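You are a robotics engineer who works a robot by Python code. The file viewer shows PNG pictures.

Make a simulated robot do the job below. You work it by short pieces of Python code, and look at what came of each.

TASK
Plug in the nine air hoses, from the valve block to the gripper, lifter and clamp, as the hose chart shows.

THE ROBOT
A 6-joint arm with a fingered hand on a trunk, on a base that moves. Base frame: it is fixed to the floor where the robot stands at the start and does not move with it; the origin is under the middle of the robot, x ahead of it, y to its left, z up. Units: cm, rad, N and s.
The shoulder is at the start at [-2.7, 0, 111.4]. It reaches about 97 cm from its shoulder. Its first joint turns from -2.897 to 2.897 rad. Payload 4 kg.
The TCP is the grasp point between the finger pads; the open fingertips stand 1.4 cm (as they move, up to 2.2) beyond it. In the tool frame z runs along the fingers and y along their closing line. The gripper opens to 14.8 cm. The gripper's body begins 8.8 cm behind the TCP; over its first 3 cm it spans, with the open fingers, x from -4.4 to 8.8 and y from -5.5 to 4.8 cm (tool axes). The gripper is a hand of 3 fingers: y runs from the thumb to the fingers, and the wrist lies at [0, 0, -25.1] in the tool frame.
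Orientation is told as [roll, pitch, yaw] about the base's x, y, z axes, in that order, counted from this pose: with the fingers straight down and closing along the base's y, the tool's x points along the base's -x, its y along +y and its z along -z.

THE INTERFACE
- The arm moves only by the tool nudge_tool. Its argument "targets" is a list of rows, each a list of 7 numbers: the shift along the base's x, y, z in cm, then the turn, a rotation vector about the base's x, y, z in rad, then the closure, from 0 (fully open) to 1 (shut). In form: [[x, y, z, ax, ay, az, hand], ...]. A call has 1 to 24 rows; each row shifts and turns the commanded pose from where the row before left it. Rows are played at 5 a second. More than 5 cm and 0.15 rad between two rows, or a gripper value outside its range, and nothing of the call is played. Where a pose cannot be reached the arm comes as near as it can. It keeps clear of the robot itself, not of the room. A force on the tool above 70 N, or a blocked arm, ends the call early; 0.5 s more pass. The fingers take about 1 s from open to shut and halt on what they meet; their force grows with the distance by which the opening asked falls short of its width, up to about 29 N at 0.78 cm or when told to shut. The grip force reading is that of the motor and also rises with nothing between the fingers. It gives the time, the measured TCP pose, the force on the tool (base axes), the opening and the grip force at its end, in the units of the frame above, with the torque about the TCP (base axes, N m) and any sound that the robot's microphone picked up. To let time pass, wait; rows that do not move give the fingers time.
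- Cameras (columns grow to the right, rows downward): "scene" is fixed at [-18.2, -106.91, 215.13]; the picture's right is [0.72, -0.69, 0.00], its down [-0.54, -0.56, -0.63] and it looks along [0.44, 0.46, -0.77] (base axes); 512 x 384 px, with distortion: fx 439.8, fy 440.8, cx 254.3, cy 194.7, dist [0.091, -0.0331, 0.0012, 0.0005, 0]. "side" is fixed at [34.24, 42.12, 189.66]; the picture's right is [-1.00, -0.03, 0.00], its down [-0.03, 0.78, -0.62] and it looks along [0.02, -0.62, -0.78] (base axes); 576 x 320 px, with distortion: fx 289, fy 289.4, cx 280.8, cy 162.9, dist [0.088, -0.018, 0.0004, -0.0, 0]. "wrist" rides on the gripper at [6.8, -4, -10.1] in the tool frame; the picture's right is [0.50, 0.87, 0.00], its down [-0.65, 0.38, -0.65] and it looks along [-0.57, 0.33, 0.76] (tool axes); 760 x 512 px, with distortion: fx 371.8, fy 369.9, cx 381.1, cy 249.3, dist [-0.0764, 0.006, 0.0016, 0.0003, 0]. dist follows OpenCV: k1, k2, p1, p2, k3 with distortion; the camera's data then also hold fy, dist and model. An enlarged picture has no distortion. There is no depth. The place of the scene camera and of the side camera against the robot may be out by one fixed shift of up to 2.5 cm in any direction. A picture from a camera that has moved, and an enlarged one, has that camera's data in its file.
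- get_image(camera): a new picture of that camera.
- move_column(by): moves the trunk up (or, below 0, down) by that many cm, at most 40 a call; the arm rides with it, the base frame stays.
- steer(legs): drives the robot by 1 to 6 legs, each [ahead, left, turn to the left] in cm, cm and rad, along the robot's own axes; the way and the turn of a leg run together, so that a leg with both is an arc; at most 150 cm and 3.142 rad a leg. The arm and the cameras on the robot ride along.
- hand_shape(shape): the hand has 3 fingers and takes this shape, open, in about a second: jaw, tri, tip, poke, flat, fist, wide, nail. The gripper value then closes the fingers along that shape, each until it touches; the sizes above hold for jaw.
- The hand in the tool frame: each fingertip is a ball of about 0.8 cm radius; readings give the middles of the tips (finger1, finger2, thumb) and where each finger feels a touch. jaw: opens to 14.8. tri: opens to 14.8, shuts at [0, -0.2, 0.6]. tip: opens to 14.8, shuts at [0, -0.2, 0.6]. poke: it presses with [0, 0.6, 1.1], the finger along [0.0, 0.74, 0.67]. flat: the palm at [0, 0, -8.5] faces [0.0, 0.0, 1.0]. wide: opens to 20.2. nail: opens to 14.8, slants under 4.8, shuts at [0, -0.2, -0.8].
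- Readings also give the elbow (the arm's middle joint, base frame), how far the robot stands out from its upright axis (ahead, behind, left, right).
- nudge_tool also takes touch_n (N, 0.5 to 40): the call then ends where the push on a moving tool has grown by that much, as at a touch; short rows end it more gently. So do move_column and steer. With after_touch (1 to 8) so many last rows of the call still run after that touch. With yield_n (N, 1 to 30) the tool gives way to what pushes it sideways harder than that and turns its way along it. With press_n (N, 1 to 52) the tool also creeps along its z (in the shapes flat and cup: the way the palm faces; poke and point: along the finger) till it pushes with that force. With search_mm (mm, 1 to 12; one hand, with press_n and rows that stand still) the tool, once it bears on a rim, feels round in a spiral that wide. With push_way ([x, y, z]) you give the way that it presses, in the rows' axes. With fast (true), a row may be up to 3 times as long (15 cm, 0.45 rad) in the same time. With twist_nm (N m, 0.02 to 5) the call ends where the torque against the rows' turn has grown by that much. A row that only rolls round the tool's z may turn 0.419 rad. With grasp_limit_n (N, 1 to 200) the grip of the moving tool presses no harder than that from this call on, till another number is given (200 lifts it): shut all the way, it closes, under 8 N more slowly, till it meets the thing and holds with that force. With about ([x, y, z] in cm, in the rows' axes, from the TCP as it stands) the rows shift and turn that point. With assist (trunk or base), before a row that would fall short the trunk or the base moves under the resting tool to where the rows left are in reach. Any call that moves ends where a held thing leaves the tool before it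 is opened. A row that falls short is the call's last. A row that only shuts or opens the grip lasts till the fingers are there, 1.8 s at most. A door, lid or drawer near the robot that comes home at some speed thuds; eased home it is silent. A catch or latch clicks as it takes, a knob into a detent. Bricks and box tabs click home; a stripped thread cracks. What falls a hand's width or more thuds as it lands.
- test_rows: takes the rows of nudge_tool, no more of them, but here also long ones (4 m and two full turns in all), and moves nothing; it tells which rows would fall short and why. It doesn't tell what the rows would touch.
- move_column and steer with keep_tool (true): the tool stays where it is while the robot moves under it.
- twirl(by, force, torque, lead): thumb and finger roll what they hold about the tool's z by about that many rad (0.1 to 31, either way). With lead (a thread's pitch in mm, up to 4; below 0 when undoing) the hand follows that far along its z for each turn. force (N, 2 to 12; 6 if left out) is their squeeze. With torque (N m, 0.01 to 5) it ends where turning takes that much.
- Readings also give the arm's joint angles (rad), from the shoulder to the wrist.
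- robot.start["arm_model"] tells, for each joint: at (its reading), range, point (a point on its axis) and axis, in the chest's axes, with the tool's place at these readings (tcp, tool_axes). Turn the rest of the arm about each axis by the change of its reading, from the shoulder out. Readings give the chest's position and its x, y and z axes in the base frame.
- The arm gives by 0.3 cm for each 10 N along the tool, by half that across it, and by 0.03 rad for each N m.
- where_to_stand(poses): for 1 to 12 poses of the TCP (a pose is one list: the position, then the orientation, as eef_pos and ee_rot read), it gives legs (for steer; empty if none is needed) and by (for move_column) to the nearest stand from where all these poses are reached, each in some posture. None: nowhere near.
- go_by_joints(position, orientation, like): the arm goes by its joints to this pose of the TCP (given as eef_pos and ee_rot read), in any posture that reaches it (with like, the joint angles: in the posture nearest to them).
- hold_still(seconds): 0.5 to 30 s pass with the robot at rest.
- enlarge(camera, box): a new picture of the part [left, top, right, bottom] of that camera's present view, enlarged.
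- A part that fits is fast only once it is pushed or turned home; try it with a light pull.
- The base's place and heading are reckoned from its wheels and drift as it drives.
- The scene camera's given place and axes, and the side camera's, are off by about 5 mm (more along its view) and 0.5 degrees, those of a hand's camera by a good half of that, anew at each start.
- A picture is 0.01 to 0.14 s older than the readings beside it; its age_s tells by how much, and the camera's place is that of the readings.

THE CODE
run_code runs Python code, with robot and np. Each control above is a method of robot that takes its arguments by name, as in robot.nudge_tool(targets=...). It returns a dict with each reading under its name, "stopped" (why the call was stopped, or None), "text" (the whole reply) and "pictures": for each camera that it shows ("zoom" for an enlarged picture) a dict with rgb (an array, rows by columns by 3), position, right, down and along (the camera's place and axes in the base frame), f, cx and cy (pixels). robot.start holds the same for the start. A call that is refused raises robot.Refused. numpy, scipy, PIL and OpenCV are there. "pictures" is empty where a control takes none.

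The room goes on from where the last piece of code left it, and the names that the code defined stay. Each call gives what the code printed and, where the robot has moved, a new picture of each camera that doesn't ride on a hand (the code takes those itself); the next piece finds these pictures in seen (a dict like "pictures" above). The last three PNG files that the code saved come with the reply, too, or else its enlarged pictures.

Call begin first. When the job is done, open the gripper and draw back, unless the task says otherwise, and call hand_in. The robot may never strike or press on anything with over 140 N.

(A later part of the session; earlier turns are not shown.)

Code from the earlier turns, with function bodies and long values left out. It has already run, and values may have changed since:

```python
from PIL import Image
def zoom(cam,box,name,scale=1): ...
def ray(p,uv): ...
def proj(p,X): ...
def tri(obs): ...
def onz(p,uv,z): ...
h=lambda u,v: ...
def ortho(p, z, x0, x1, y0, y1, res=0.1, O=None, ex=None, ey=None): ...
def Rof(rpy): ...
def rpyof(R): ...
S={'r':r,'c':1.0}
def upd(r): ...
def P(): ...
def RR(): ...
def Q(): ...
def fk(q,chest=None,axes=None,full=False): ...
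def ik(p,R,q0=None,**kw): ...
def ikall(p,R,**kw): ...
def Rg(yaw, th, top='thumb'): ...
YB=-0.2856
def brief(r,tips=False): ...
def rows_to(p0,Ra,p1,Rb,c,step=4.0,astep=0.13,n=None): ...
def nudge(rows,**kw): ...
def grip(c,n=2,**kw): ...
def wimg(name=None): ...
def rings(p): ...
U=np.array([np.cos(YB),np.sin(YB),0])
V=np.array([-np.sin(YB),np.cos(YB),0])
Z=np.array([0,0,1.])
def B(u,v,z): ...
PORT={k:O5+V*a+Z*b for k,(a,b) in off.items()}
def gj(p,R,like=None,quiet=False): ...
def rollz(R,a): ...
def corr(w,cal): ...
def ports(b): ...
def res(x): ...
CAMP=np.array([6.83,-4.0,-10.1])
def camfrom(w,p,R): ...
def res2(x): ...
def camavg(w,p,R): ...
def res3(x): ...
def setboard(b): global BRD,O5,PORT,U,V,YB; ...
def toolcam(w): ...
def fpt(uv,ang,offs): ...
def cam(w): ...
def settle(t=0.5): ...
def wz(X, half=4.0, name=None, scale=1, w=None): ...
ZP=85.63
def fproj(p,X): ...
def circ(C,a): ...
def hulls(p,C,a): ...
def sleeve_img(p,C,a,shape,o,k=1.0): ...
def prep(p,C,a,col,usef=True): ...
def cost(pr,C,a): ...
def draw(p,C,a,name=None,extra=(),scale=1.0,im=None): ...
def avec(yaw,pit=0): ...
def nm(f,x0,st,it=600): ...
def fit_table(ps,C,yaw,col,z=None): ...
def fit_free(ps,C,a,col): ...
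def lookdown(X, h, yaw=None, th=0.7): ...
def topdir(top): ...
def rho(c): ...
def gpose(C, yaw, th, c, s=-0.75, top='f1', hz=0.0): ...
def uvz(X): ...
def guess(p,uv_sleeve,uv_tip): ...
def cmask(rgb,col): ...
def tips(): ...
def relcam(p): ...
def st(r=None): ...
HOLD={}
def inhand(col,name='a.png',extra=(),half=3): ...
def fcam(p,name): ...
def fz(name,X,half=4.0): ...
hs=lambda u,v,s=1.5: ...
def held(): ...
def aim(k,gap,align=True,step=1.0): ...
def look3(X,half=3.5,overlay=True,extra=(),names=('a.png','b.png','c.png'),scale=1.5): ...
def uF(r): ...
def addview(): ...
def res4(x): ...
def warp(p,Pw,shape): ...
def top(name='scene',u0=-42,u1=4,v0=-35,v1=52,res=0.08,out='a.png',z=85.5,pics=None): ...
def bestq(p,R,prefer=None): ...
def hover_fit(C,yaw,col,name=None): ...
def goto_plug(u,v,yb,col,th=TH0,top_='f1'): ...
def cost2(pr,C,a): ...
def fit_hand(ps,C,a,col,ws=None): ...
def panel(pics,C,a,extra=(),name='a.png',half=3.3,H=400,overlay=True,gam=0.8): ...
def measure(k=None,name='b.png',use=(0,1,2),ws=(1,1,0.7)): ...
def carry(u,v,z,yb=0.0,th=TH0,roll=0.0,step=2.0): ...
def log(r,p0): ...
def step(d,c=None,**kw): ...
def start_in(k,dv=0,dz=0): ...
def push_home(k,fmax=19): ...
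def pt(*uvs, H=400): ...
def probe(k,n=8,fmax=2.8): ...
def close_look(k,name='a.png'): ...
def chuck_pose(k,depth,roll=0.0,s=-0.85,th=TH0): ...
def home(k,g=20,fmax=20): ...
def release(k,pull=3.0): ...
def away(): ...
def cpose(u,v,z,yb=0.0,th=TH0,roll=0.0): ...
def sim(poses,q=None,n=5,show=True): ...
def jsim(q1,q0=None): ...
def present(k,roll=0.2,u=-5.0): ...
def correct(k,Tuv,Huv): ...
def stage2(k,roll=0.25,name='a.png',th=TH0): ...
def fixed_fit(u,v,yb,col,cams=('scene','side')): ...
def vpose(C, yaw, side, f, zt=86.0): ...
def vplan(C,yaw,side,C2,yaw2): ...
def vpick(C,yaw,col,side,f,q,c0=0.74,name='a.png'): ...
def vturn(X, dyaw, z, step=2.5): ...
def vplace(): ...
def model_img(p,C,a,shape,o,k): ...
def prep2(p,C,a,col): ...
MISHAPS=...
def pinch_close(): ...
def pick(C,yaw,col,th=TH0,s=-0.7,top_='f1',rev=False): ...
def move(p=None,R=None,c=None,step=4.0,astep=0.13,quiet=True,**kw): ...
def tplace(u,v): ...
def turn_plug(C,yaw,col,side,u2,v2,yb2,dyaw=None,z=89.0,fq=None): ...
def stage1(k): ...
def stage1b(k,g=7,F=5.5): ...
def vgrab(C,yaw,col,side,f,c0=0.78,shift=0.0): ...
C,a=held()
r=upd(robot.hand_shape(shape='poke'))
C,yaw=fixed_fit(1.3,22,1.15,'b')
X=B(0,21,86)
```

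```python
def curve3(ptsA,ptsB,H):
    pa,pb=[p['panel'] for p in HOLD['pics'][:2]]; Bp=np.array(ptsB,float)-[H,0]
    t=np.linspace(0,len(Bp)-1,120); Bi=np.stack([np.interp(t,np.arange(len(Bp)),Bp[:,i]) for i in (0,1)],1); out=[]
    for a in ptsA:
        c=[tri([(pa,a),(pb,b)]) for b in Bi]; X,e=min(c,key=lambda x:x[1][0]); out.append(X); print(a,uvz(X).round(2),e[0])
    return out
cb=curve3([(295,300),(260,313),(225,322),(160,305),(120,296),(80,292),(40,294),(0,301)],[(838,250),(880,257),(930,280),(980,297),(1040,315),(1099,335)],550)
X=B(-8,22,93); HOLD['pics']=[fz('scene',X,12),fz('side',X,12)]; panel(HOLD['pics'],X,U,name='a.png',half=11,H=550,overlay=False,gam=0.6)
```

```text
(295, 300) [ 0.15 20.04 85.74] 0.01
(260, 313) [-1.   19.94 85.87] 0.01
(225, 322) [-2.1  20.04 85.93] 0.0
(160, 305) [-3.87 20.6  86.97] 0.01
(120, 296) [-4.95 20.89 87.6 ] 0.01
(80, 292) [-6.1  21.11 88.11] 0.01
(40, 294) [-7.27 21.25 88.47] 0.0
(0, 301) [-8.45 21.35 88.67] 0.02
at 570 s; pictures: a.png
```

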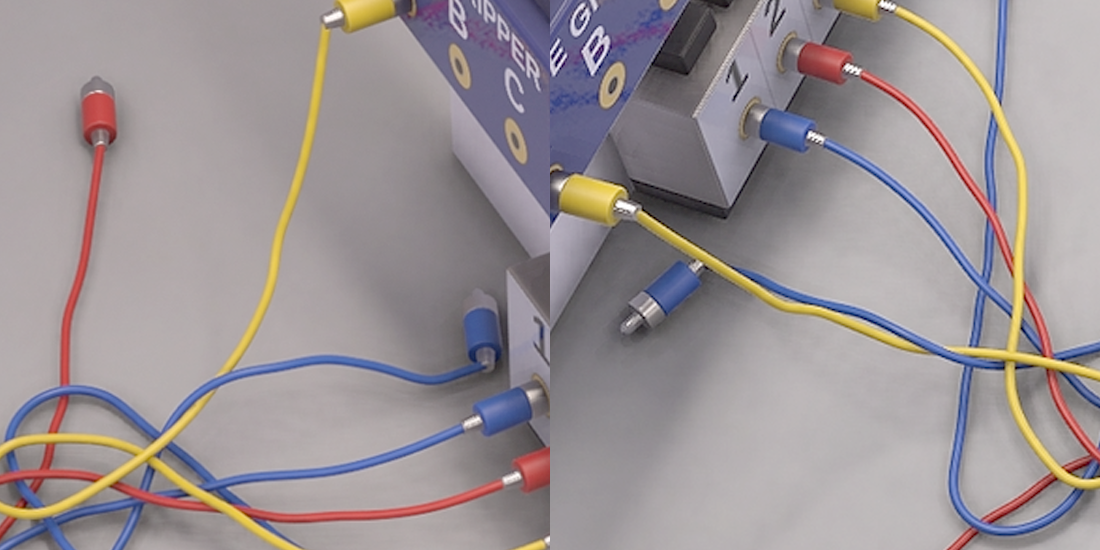

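```python
upd(robot.hand_shape(shape='tip')); S['c']=0; grip(0.82)
Xh=B(-5.8,21.05,88.0); R=Rg(YB+1.2,0.4,'f1'); p=Xh-R[:,2]*0.45; q=bestq(p,R); print(q,uvz(p+R@CAMP))
p1=p-V*7-U*5+Z*13; qh,e=ik(p1,R,q); gj(p1,R,like=qh,quiet=True)
move(p-V*6-U*1.5+Z*4.0,R,step=2,touch_n=4); move(p-V*2+Z*2.3,R,step=1,touch_n=3); move(p+Z*2.2,R,step=0.7,touch_n=3); settle(); st()
HOLD['pics']=[fz('scene',Xh,8),fz('side',Xh,8),relcam(wz(Xh,5))]; panel(HOLD['pics'],Xh,U,name='a.png',half=6,overlay=False,gam=0.7)
```

```text
[ 0.336  0.74   0.     1.448  0.623  0.782 -0.632] [-12.394  23.074  99.242]
pos=[59.01, -11.54, 90.55] F=[-0.14, 0.33, -0.4] w=2.63 gf=0.0 tips=[[1.81, 1.12, 0.61], [-1.8, 1.05, 0.52], [0.0, -2.15, 0.56]] touch=None
at 585 s; pictures: scene, side, a.png
```

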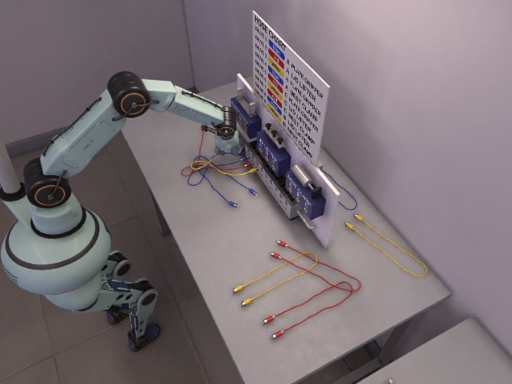

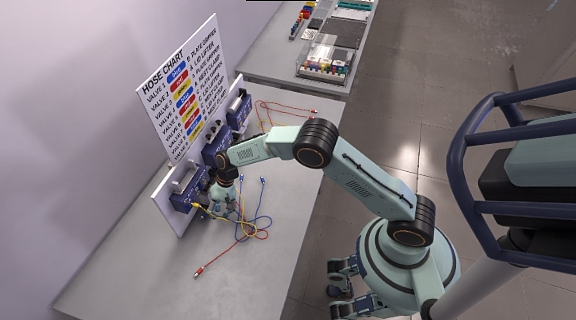

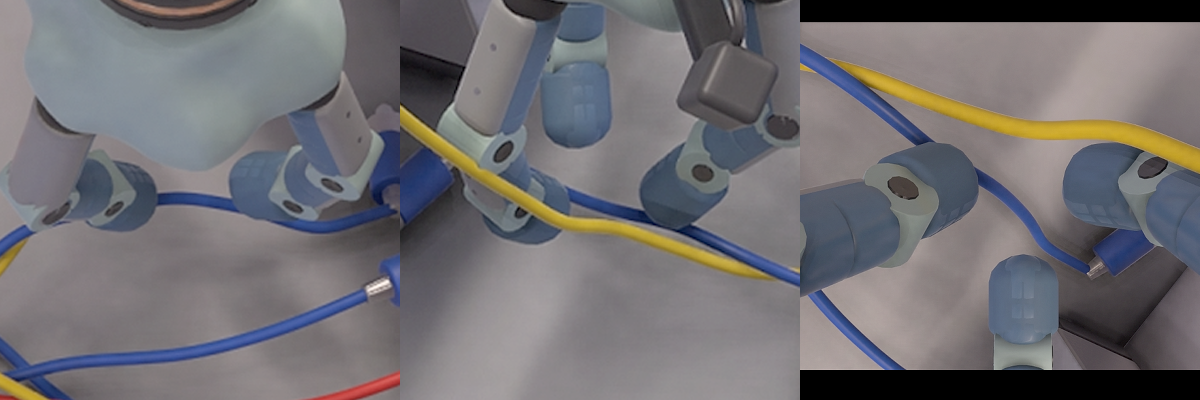

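```python
R=Rg(YB+1.36,0.4,'f1'); p=Xh-R[:,2]*0.45-V*0.5
move(p+Z*2.2,R,c=0.79); r=move(p-Z*0.1,R,step=0.6,touch_n=3); settle(); st()
HOLD['pics']=[fz('scene',Xh,8),fz('side',Xh,8),relcam(wz(Xh,5))]; panel(HOLD['pics'],Xh,U,name='a.png',half=5,overlay=False,gam=0.7)
grip(1.0,3,grasp_limit_n=6); st()
HOLD['pics']=[fz('scene',Xh,8),fz('side',Xh,8),relcam(wz(Xh,5))]; panel(HOLD['pics'],Xh,U,name='b.png',half=5,overlay=False,gam=0.7)
```

```text
pos=[58.89, -12.29, 88.17] F=[-0.09, 0.06, -0.44] w=3.04 gf=0.1 tips=[[2.0, 1.19, 0.63], [-2.03, 1.2, 0.63], [0.01, -2.4, 0.56]] touch=None
pos=[58.89, -12.3, 88.17] F=[0.09, 0.09, -0.04] w=0.0 gf=5.9 tips=[[0.78, 0.54, 0.75], [-0.68, 0.41, 0.88], [0.06, -0.69, 0.78]] touch=None
at 590 s; pictures: scene, side, a.png, b.png
```

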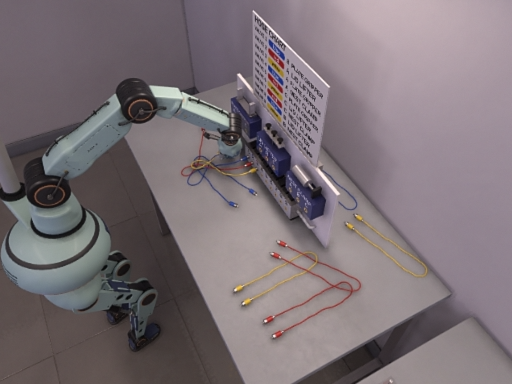

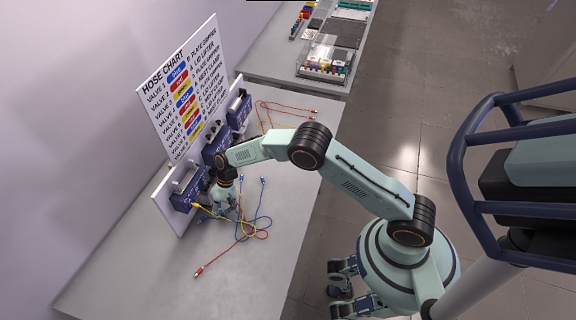

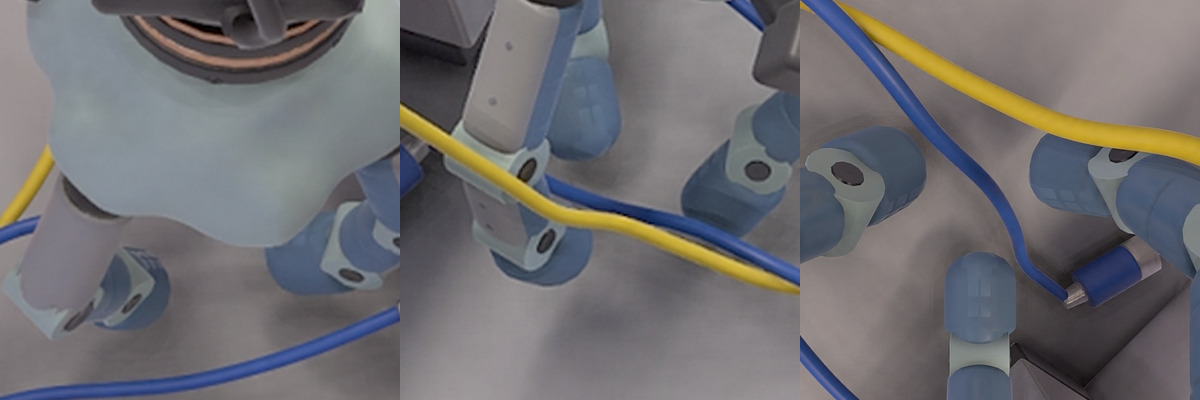

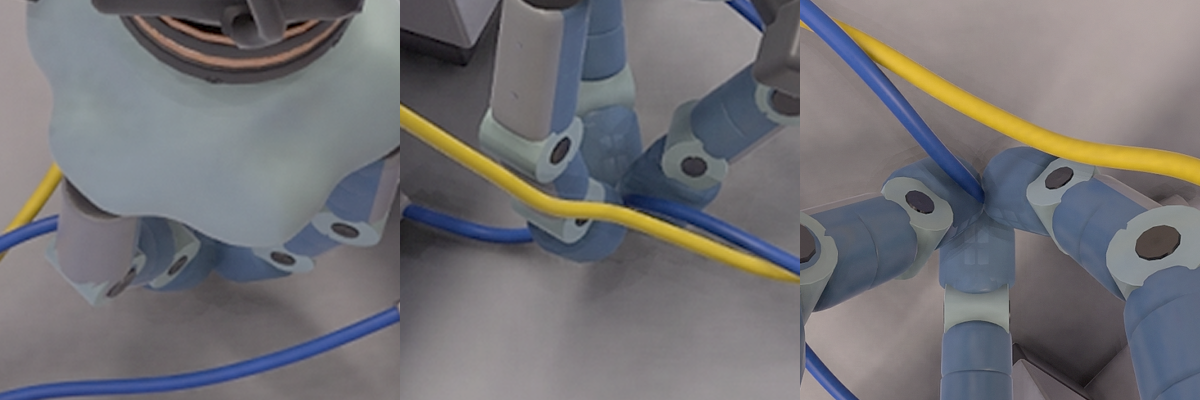

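```python
r=move(P()-U*3.5+Z*2-V*1.0,step=0.8,touch_n=4); st()
r=move(P()-U*1.5+Z*6-V*1.0,step=1.0,touch_n=4); settle(); st()
X=P()-Z*3; HOLD['pics']=[fz('scene',X,14),fz('side',X,14)]; panel(HOLD['pics'],X,U,name='a.png',half=13,H=550,overlay=False,gam=0.7)
```

```text
pos=[55.24, -11.95, 90.41] F=[-0.2, -0.1, -0.7] w=0.0 gf=6.8 tips=[[0.78, 0.54, 0.75], [-0.63, 0.32, 0.8], [0.06, -0.69, 0.78]] touch=None
pos=[53.55, -12.62, 96.05] F=[0.02, -0.28, -0.52] w=0.0 gf=6.2 tips=[[0.78, 0.54, 0.75], [-0.63, 0.32, 0.8], [0.06, -0.69, 0.78]] touch=None
at 596 s; pictures: scene, side, a.png
```

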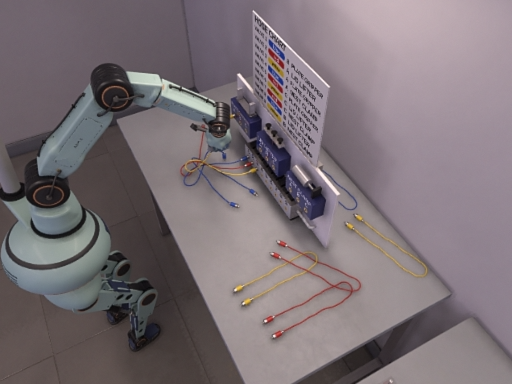

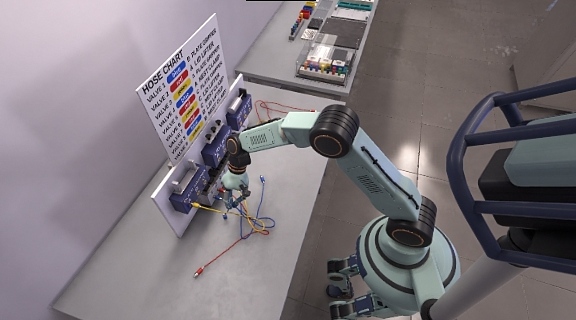

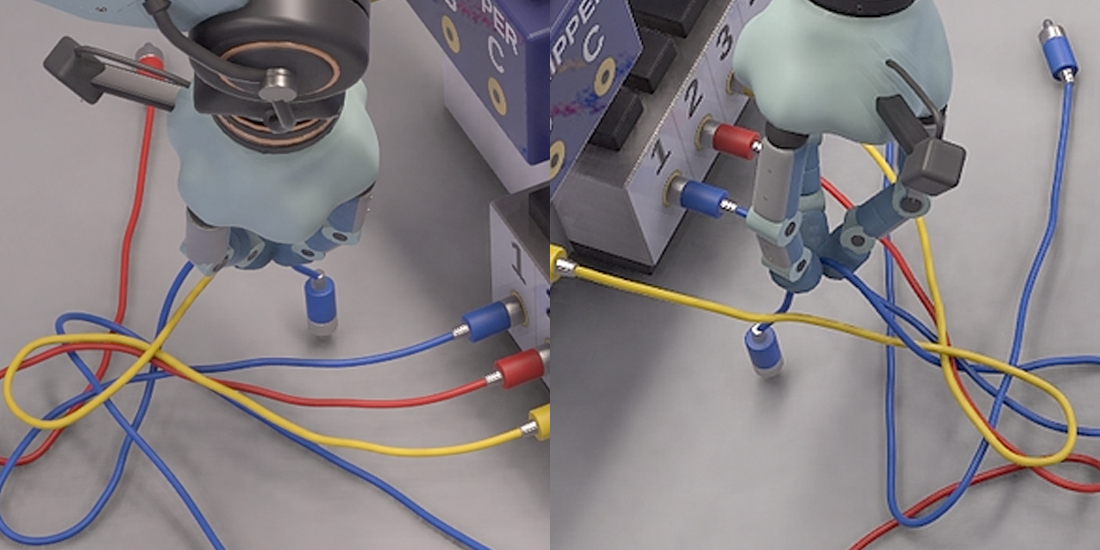

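```python
Tp,e=pt((322,338),(772,378),H=550); Fe,e2=pt((321,273),(758,327),H=550); print(uvz(Tp),e,uvz(Fe),e2,uvz(P()))
dv=Tp-P()
move(P()+Z*4.5,step=1.2,touch_n=4); move(P()-U*12+V*1,step=1.2,touch_n=4); st()
tgt=B(-21.5,38,0)-dv; tgt[2]=P()[2]-1.5; move(tgt,step=1.2,touch_n=4); settle(1.5); st()
X=P()-Z*5; HOLD['pics']=[fz('scene',X,16),fz('side',X,16)]; panel(HOLD['pics'],X,U,name='a.png',half=15,H=550,overlay=False,gam=0.7)
```

```text
[-7.856 20.666 85.066] [0.04, 0.04] [-7.742 20.417 89.794] [0.06, 0.06] [-10.852  18.353  96.05 ]
pos=[42.07, -8.23, 100.88] F=[0.3, 0.0, 0.1] w=0.0 gf=5.9 tips=[[0.78, 0.54, 0.75], [-0.63, 0.32, 0.8], [0.06, -0.69, 0.78]] touch=None
pos=[45.71, 7.78, 99.36] F=[0.04, -0.14, -0.31] w=0.0 gf=6.3 tips=[[0.78, 0.54, 0.75], [-0.63, 0.32, 0.8], [0.06, -0.69, 0.78]] touch=None
at 613 s; pictures: scene, side, a.png
```

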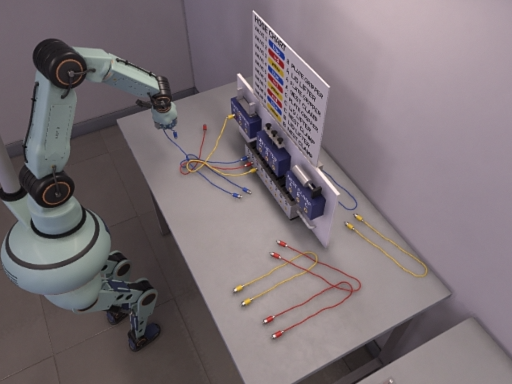

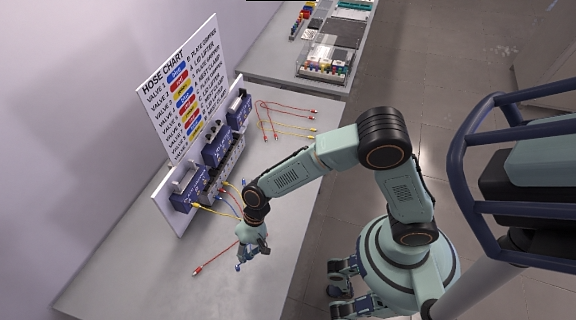

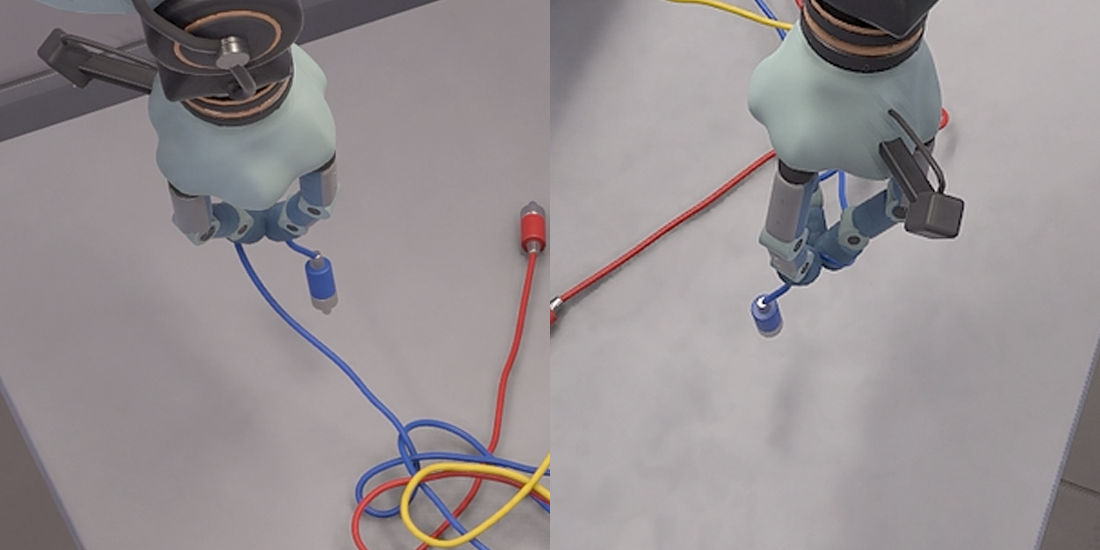

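```python
move(P()-Z*4.0+V*2,step=0.8)
move(P()-Z*3-V*3.5-U*0.5,step=0.5); move(P()-Z*4.5-V*4.5-U*1.5,step=0.6,touch_n=3); settle(); st(); print(uvz(P()))
X=P()-Z*1+V*4; HOLD['pics']=[fz('scene',X,12),fz('side',X,12)]; panel(HOLD['pics'],X,U,name='a.png',half=11,H=450,overlay=False,gam=0.7)
grip(0.8,2); move(P()+Z*6,step=1); move(P()+Z*8); away()
top('scene',-40,4,-12,52,0.07,'b.png')
```

```text
pos=[42.05, 2.99, 87.68] F=[-0.12, 0.01, 0.91] w=0.0 gf=6.2 tips=[[0.89, 0.41, 0.74], [-0.52, 0.28, 0.93], [0.06, -0.69, 0.78]] touch=None
[-26.357  29.994  87.68 ]
at 629 s; pictures: scene, side, a.png, b.png
```

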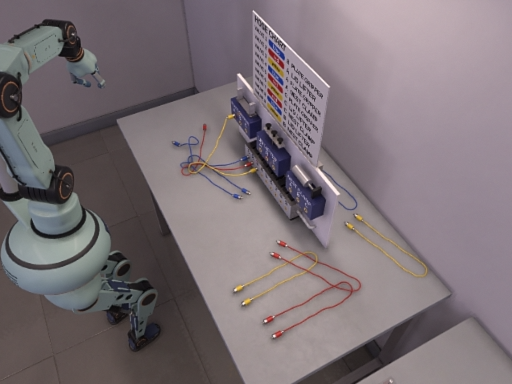

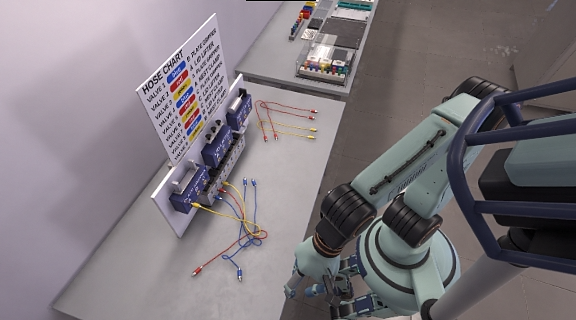

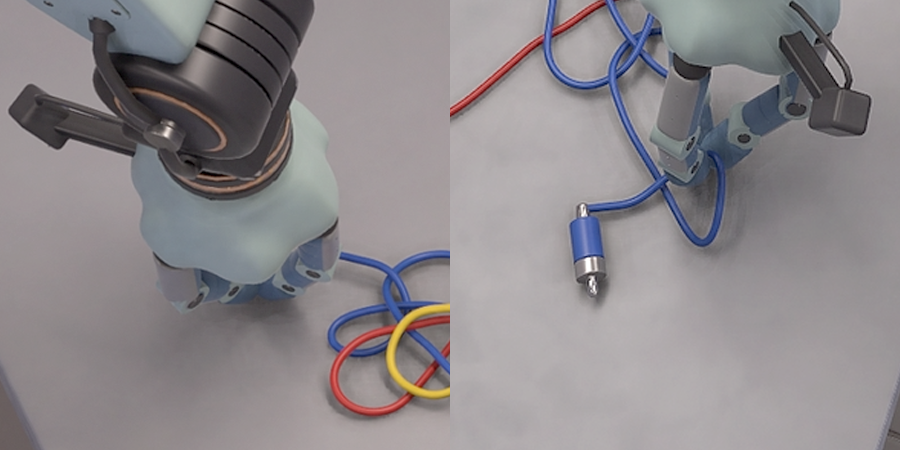

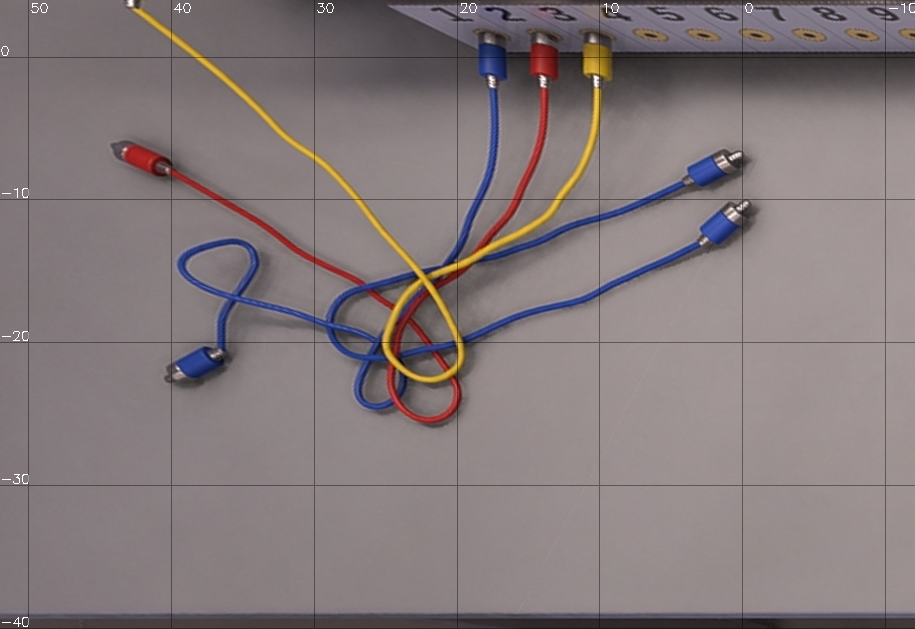

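```python
C,yaw=fixed_fit(-21.5,38.5,2.05,'b',cams=('scene',))
f,q=vplan(C,yaw,1,B(-22,47,ZP),YB+1.25)
ok=vpick(C,yaw,'b',1,f,q); print(ok)
if ok:
    for X in [B(-22,40,98),B(-24,44,106),B(-25,48,112)]:
        r=move(X,step=1.5,touch_n=2.5); st()
        if r['stopped']: break
    X=B(-16,26,94); HOLD['pics']=[fz('scene',X,24),fz('side',X,24)]; panel(HOLD['pics'],X,U,name='b.png',half=22,H=600,overlay=False,gam=0.8)
```

```text
fixed fit [-21.523  38.123  85.63 ] yaw_b 2.08 err 0.08
plan (np.float64(0.9513420788251724), 'thumb', array([-0.183,  0.503,  0.   ,  1.7  , -0.036,  0.798, -0.006]), np.float64(0.9513420788251724))
plug uvz [-21.353  38.088  85.63 ] yaw_b 2.07 err 0.016
touch [85.981 85.946 85.953] [None, [-2.44, 0.98, 1.48], None]
pos=[49.91, 9.34, 86.4] F=[0.0, 0.04, 2.53] w=1.9 gf=5.6 tips=[[1.18, 0.78, 0.47], [-1.25, 0.91, 0.59], [0.01, -1.71, 0.53]] touch=[[1.05, 0.17, 0.54], [-0.94, 0.44, 0.75], [0.06, -1.33, 0.77]]
pos=[49.77, 9.46, 88.98] F=[0.27, -0.13, 0.01] w=1.99 gf=4.1 tips=[[1.43, 0.72, 0.5], [-1.44, 0.93, 0.58], [0.02, -1.7, 0.58]] touch=[[1.33, 0.28, 0.64], [-1.07, 0.36, 0.66], [-0.07, -1.09, 0.51]]
True
pos=[49.12, 11.22, 97.94] F=[0.3, 0.1, -0.6] w=1.95 gf=3.7 tips=[[1.43, 0.72, 0.5], [-1.24, 0.8, 0.52], [0.01, -1.72, 0.53]] touch=[[1.41, 0.1, 0.68], [-0.97, 0.4, 0.71], [0.11, -1.24, 0.66]]
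pos=[48.2, 15.64, 105.85] F=[0.0, -0.5, -0.3] w=1.94 gf=4.2 tips=[[1.43, 0.72, 0.5], [-1.24, 0.8, 0.52], [0.01, -1.72, 0.53]] touch=[[1.3, 0.11, 0.71], [-1.03, 0.45, 0.68], [0.11, -1.15, 0.61]]
pos=[48.67, 19.77, 112.1] F=[-0.1, -0.4, -0.6] w=1.89 gf=3.5 tips=[[1.43, 0.72, 0.5], [-1.4, 0.82, 0.57], [0.01, -1.72, 0.53]] touch=[[1.43, 0.23, 0.59], [-1.02, 0.44, 0.76], [0.12, -1.2, 0.66]]
at 653 s; pictures: scene, side, a.png, b.png
```

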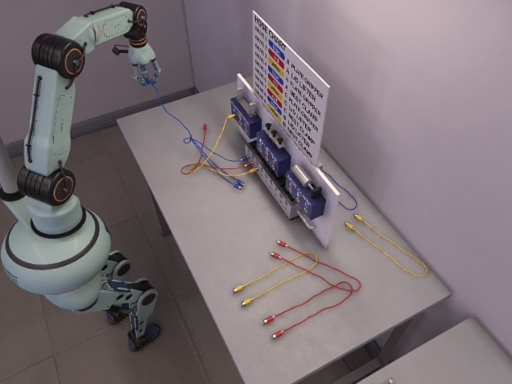

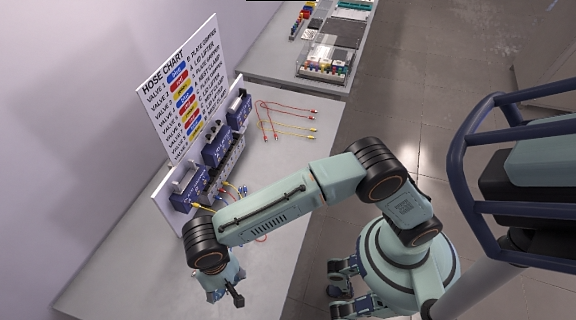

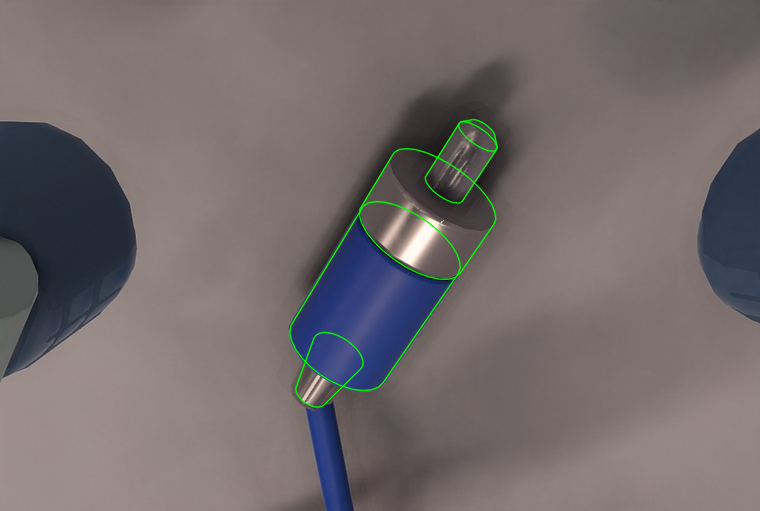

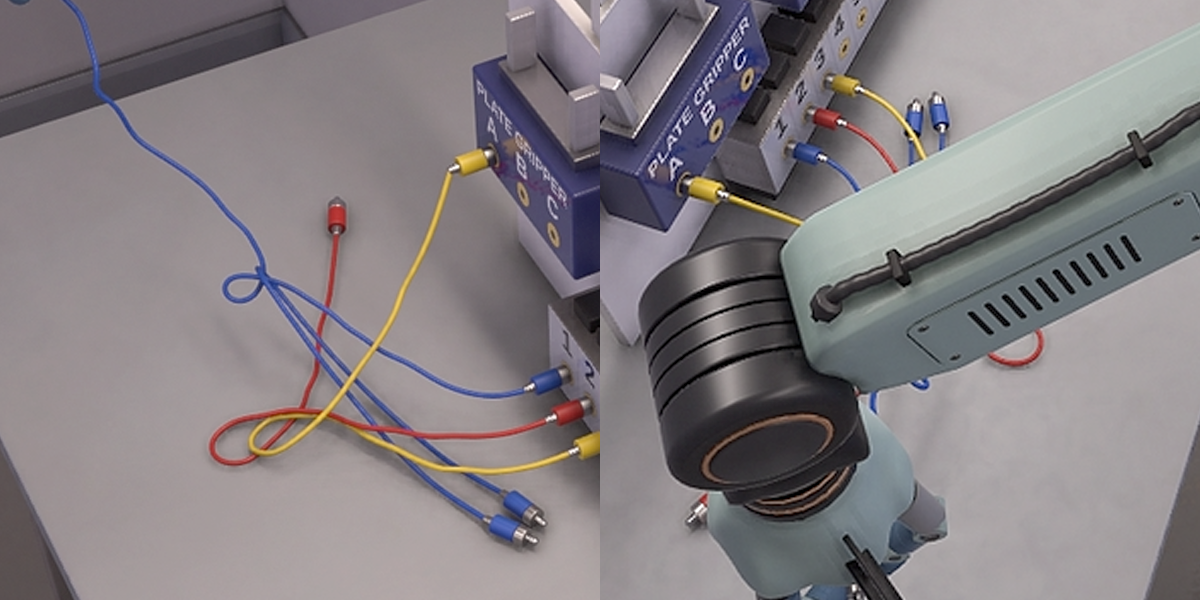

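```python
p=robot.enlarge(camera='scene',box=[176,128,208,152])['pictures']['zoom']; Image.fromarray(np.asarray(p['rgb']).astype(np.uint8)).resize((1024,768),Image.LANCZOS).save('a.png')
w=cam(wimg('b.png')); o,d=ray(fcam(p,'scene'),(200,190))
for z in (90,93,96,99): X=o+d*(z-o[2])/d[2]; print(z,uvz(X),fproj(w,X[None]))
```

```text
90 [-17.445  33.329  90.   ] [[295.946 205.891]]
93 [-18.312  30.256  93.   ] [[262.26  230.148]]
96 [-19.18   27.183  96.   ] [[225.941 256.553]]
99 [-20.047  24.11   99.   ] [[186.959 285.196]]
at 653 s; pictures: a.png, b.png
```

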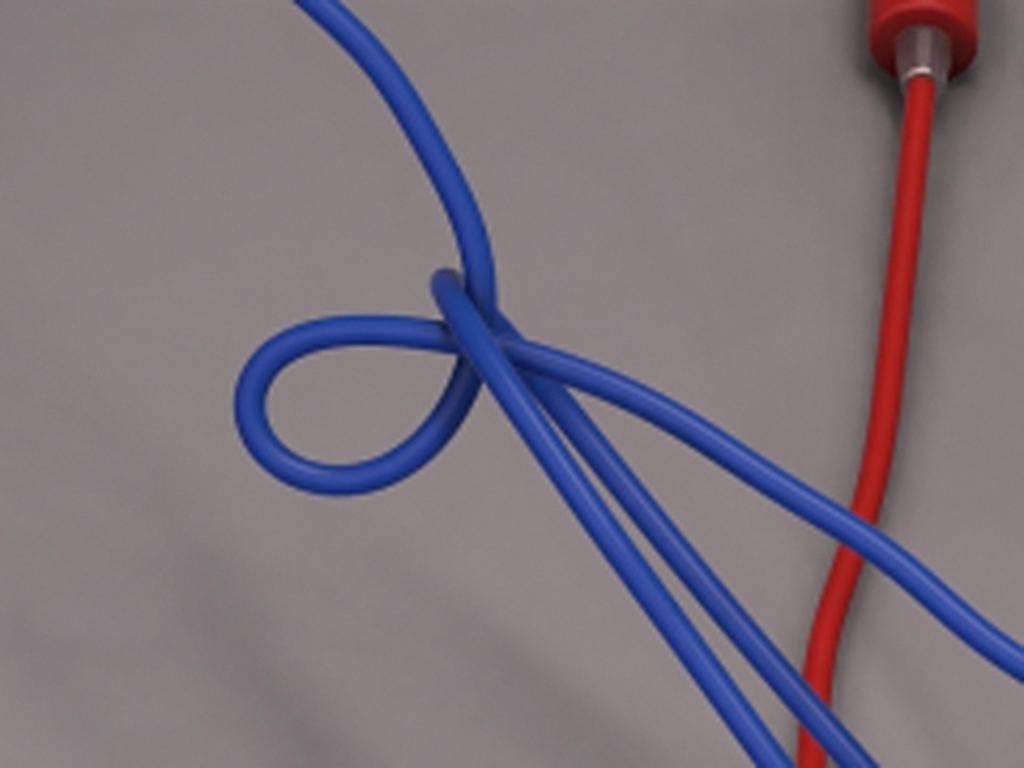

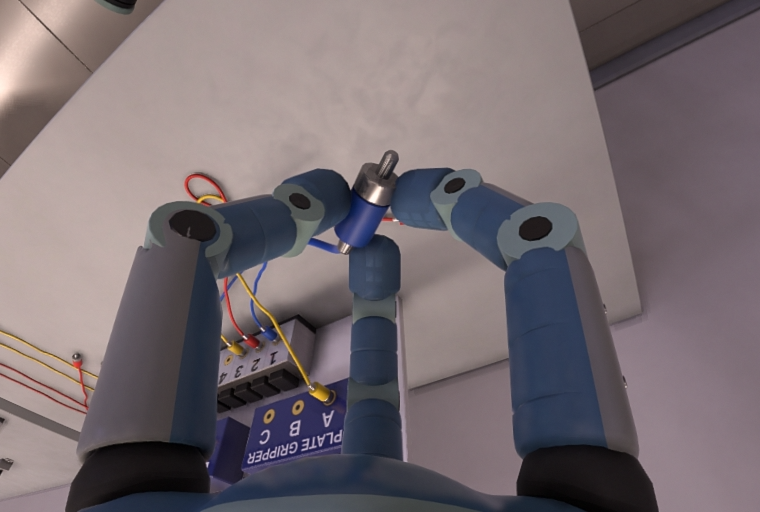

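```python
F1=PORT['V1']-U*3.66
move(B(-29,52,104),step=1.2,touch_n=2.5)
dirn=P()-F1; dirn/=np.linalg.norm(dirn)
for i in range(9):
    r=step(dirn*0.8); F=np.array(r['mean force']); L=np.linalg.norm(held()[0]-held()[1]*2.25-F1); print('L %.1f'%L,'pull %.2f'%(-F@dirn),r['gripper_width'],r['finger_force'])
    if -F@dirn>1.3 or L>54.5 or r['stopped']: break
X=B(-20,32,94); HOLD['pics']=[fz('scene',X,24),fz('side',X,24)]; panel(HOLD['pics'],X,U,name='b.png',half=22,H=600,overlay=False,gam=0.8)
```

```text
L 46.5 pull -0.01 1.89 4.3
L 47.3 pull 0.37 1.89 4.3
L 48.1 pull 0.03 1.89 4.4
L 48.9 pull 0.29 1.89 4.8
L 49.6 pull 0.11 1.89 4.5
L 50.3 pull 0.15 1.89 4.6
L 51.2 pull 0.59 1.89 4.2
L 52.1 pull 0.72 1.89 4.7
L 52.9 pull 1.37 1.89 5.1
at 665 s; pictures: scene, side, b.png
```

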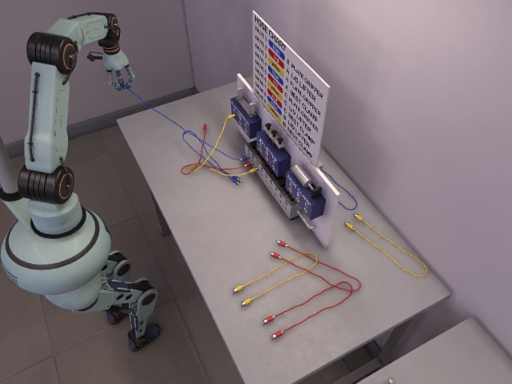

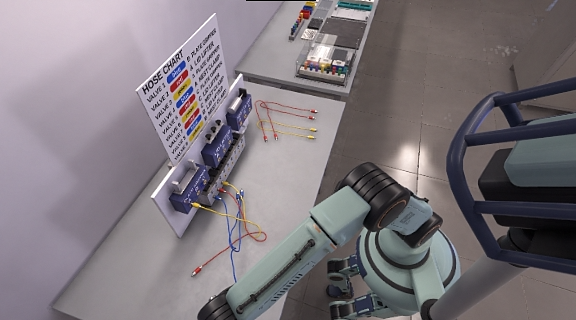

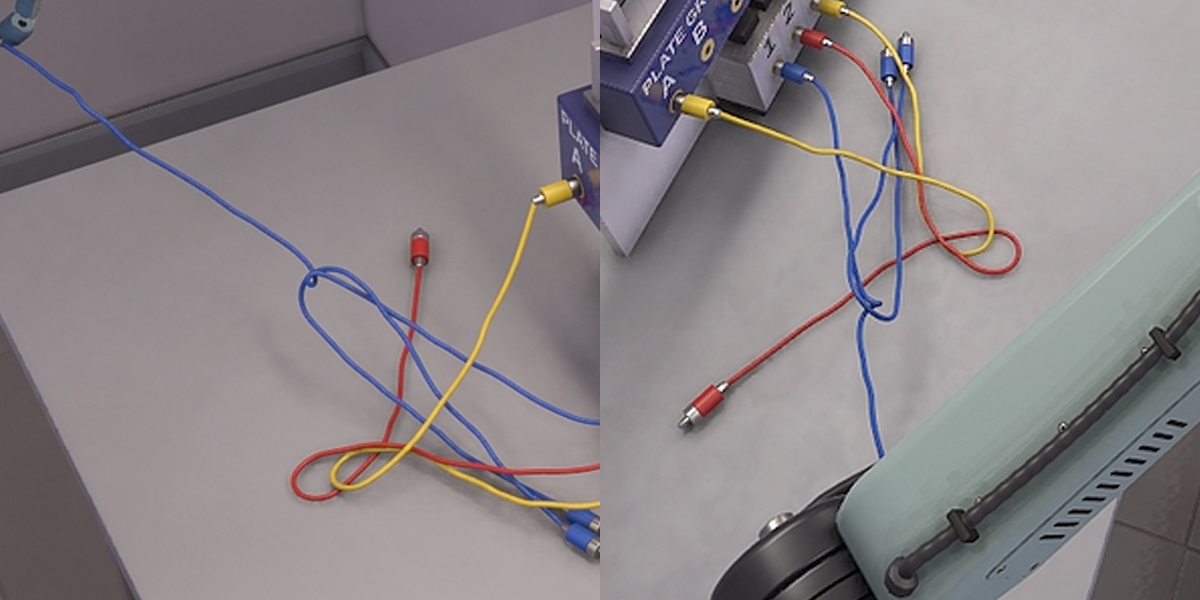

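```python
X,e=pt((312,275),(872,305),H=600); print(uvz(X),e)
HOLD['pics']=[fz('scene',X,6),fz('side',X,6)]; panel(HOLD['pics'],X,U,name='b.png',half=4.5,H=550,overlay=False,gam=0.7)
```

```text
[-18.433  33.263  94.754] [0.0, 0.0]
at 665 s; pictures: b.png
```

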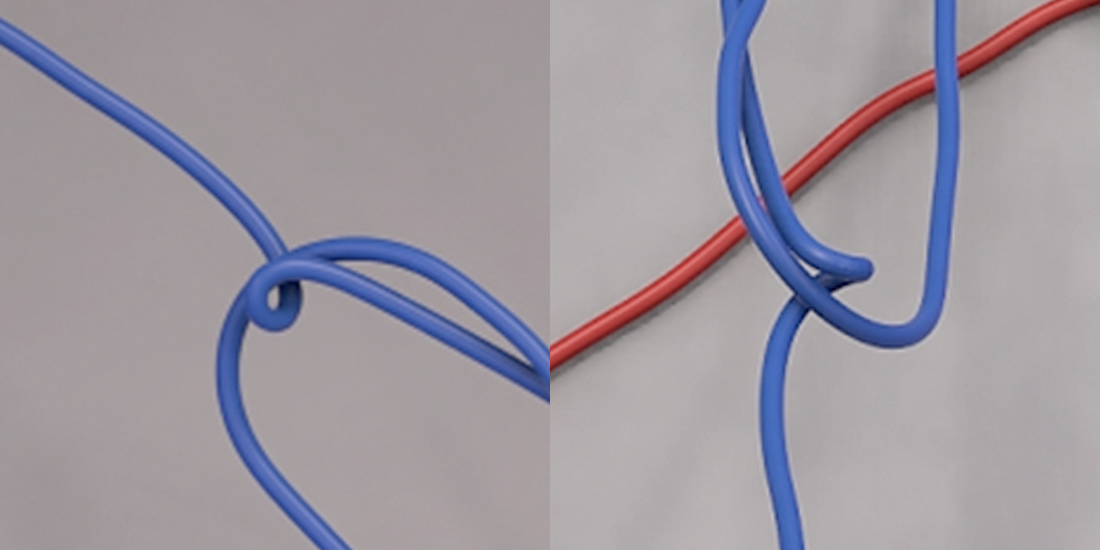

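```python
for i in range(6):
    r=step(dirn*0.45); F=np.array(r['mean force']); L=np.linalg.norm(held()[0]-held()[1]*2.25-F1); print('L %.1f'%L,'pull %.2f'%(-F@dirn),r['gripper_width'],r['finger_force'])
    if -F@dirn>2.3 or r['stopped']: break
settle(1.5); st()
HOLD['pics']=[fz('scene',X,12),fz('side',X,12)]; panel(HOLD['pics'],X,U,name='b.png',half=10,H=500,overlay=False,gam=0.7)
```

```text
L 53.2 pull 1.34 1.89 4.0
L 53.7 pull 1.50 1.89 4.4
L 54.1 pull 1.01 1.89 4.5
L 54.5 pull 1.26 1.89 4.1
L 55.0 pull 1.47 1.93 3.9
L 55.5 pull 1.81 1.94 4.9
pos=[43.14, 33.9, 107.03] F=[0.37, -1.59, -0.75] w=1.85 gf=4.1 tips=[[1.43, 0.72, 0.5], [-1.4, 0.85, 0.59], [-0.01, -1.74, 0.61]] touch=[[1.43, 0.21, 0.74], [-0.94, 0.44, 0.69], [0.01, -1.06, 0.75]]
at 671 s; pictures: scene, side, b.png
```

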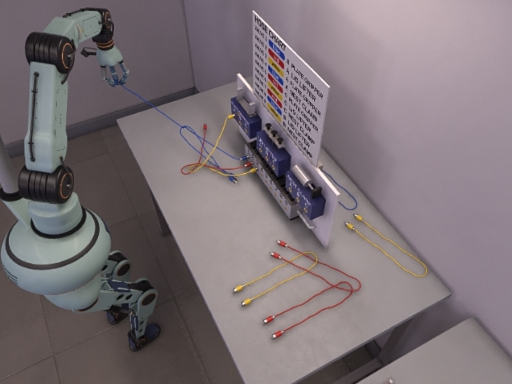

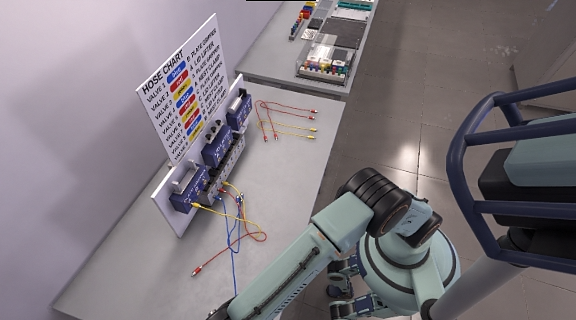

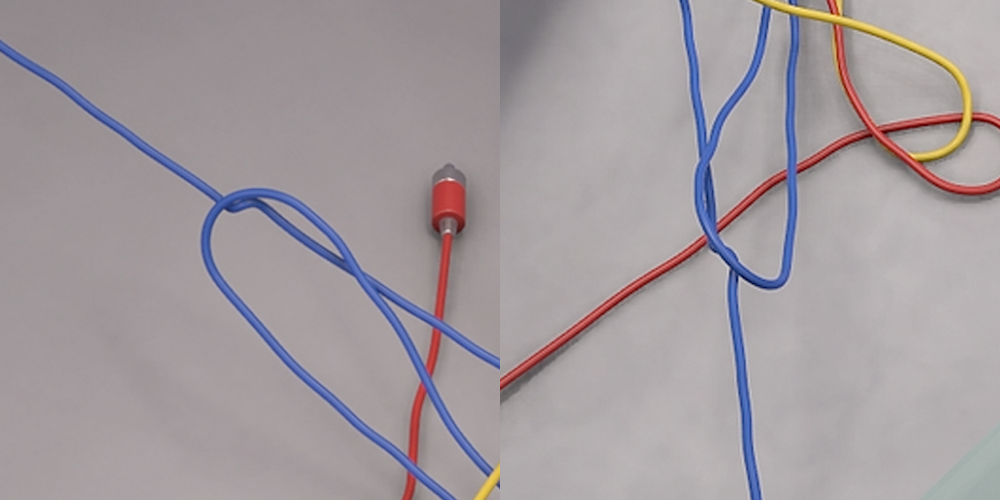

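```python
move(P()-dirn*3,step=1); move(B(-34,52,95),step=1.5); 
a=held()[1]; ya=np.arctan2(a[1],a[0])-YB; print(ya)
vturn(B(-31,46,ZP),0.5-ya,89.5,step=1.2); vturn(B(-19,50.5,ZP),0,88.6,step=1.2); st()
C,yaw=vplace(); C,yaw,e=hover_fit(C,yaw,'b','c.png'); PARK={'B1b':(C,yaw)}
move(P()+Z*12); gj([20,35,125],Rg(1.0,0.3,'f1'),quiet=True)
top('scene',-40,4,-22,58,0.07,'b.png')
```

```text
2.0672780550093086
pos=[55.11, 19.82, 88.64] F=[-1.0, -0.3, -0.1] w=1.82 gf=4.1 tips=[[1.22, 0.81, 0.39], [-1.18, 0.87, 0.57], [-0.01, -1.74, 0.61]] touch=[[1.15, 0.15, 0.64], [-0.86, 0.49, 0.61], [0.11, -1.07, 0.75]]
down 0.05999999999998806
plug uvz [-18.728  50.989  85.63 ] yaw_b 0.49 err 0.056
at 690 s; pictures: scene, side, c.png, b.png
```

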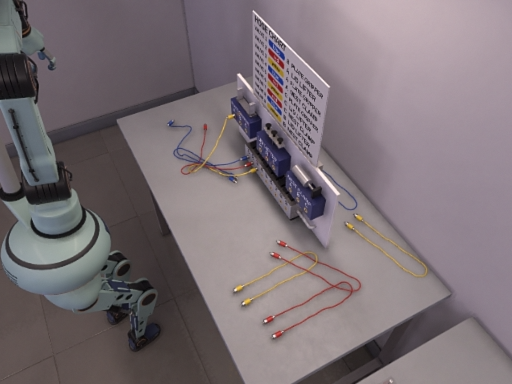

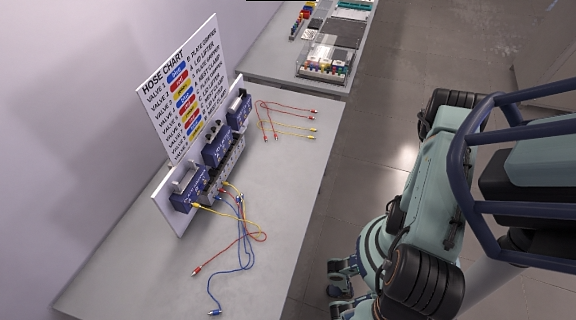

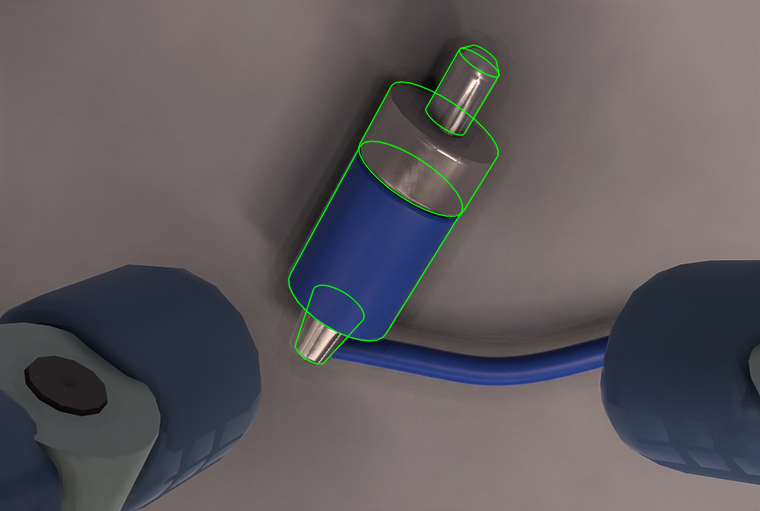

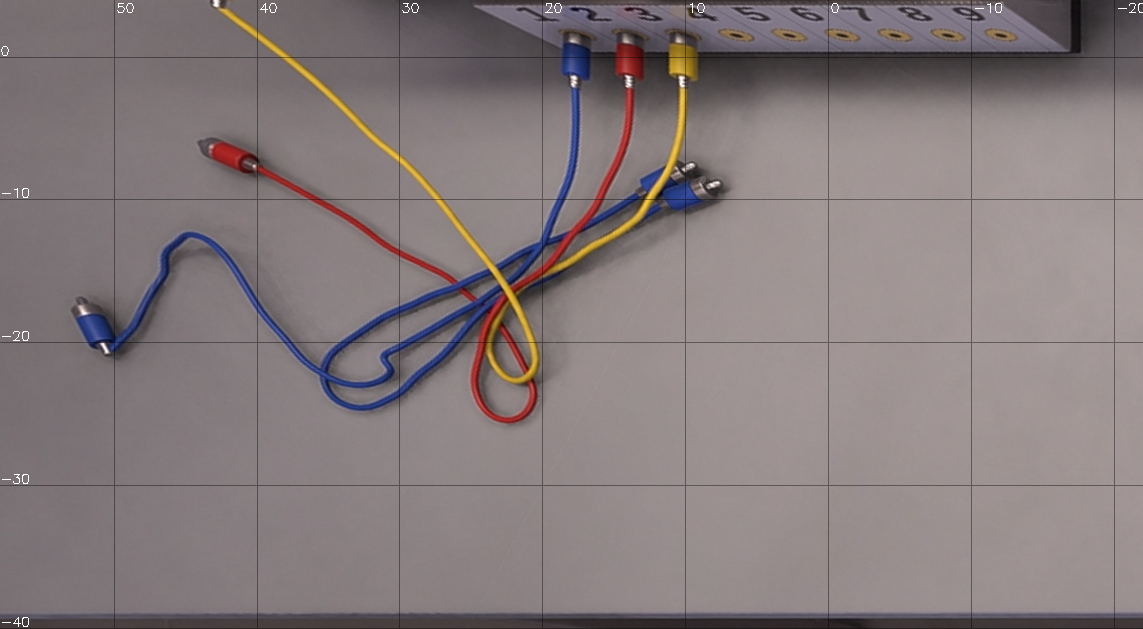

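```python
X=B(-10,10,86.5); HOLD['pics']=[fz('scene',X,9),fz('side',X,9)]; panel(HOLD['pics'],X,U,name='a.png',half=8,H=550,overlay=False,gam=0.7)
top('side',-22,2,0,26,0.04,'b.png')
```

```text
at 690 s; pictures: a.png, b.png
```

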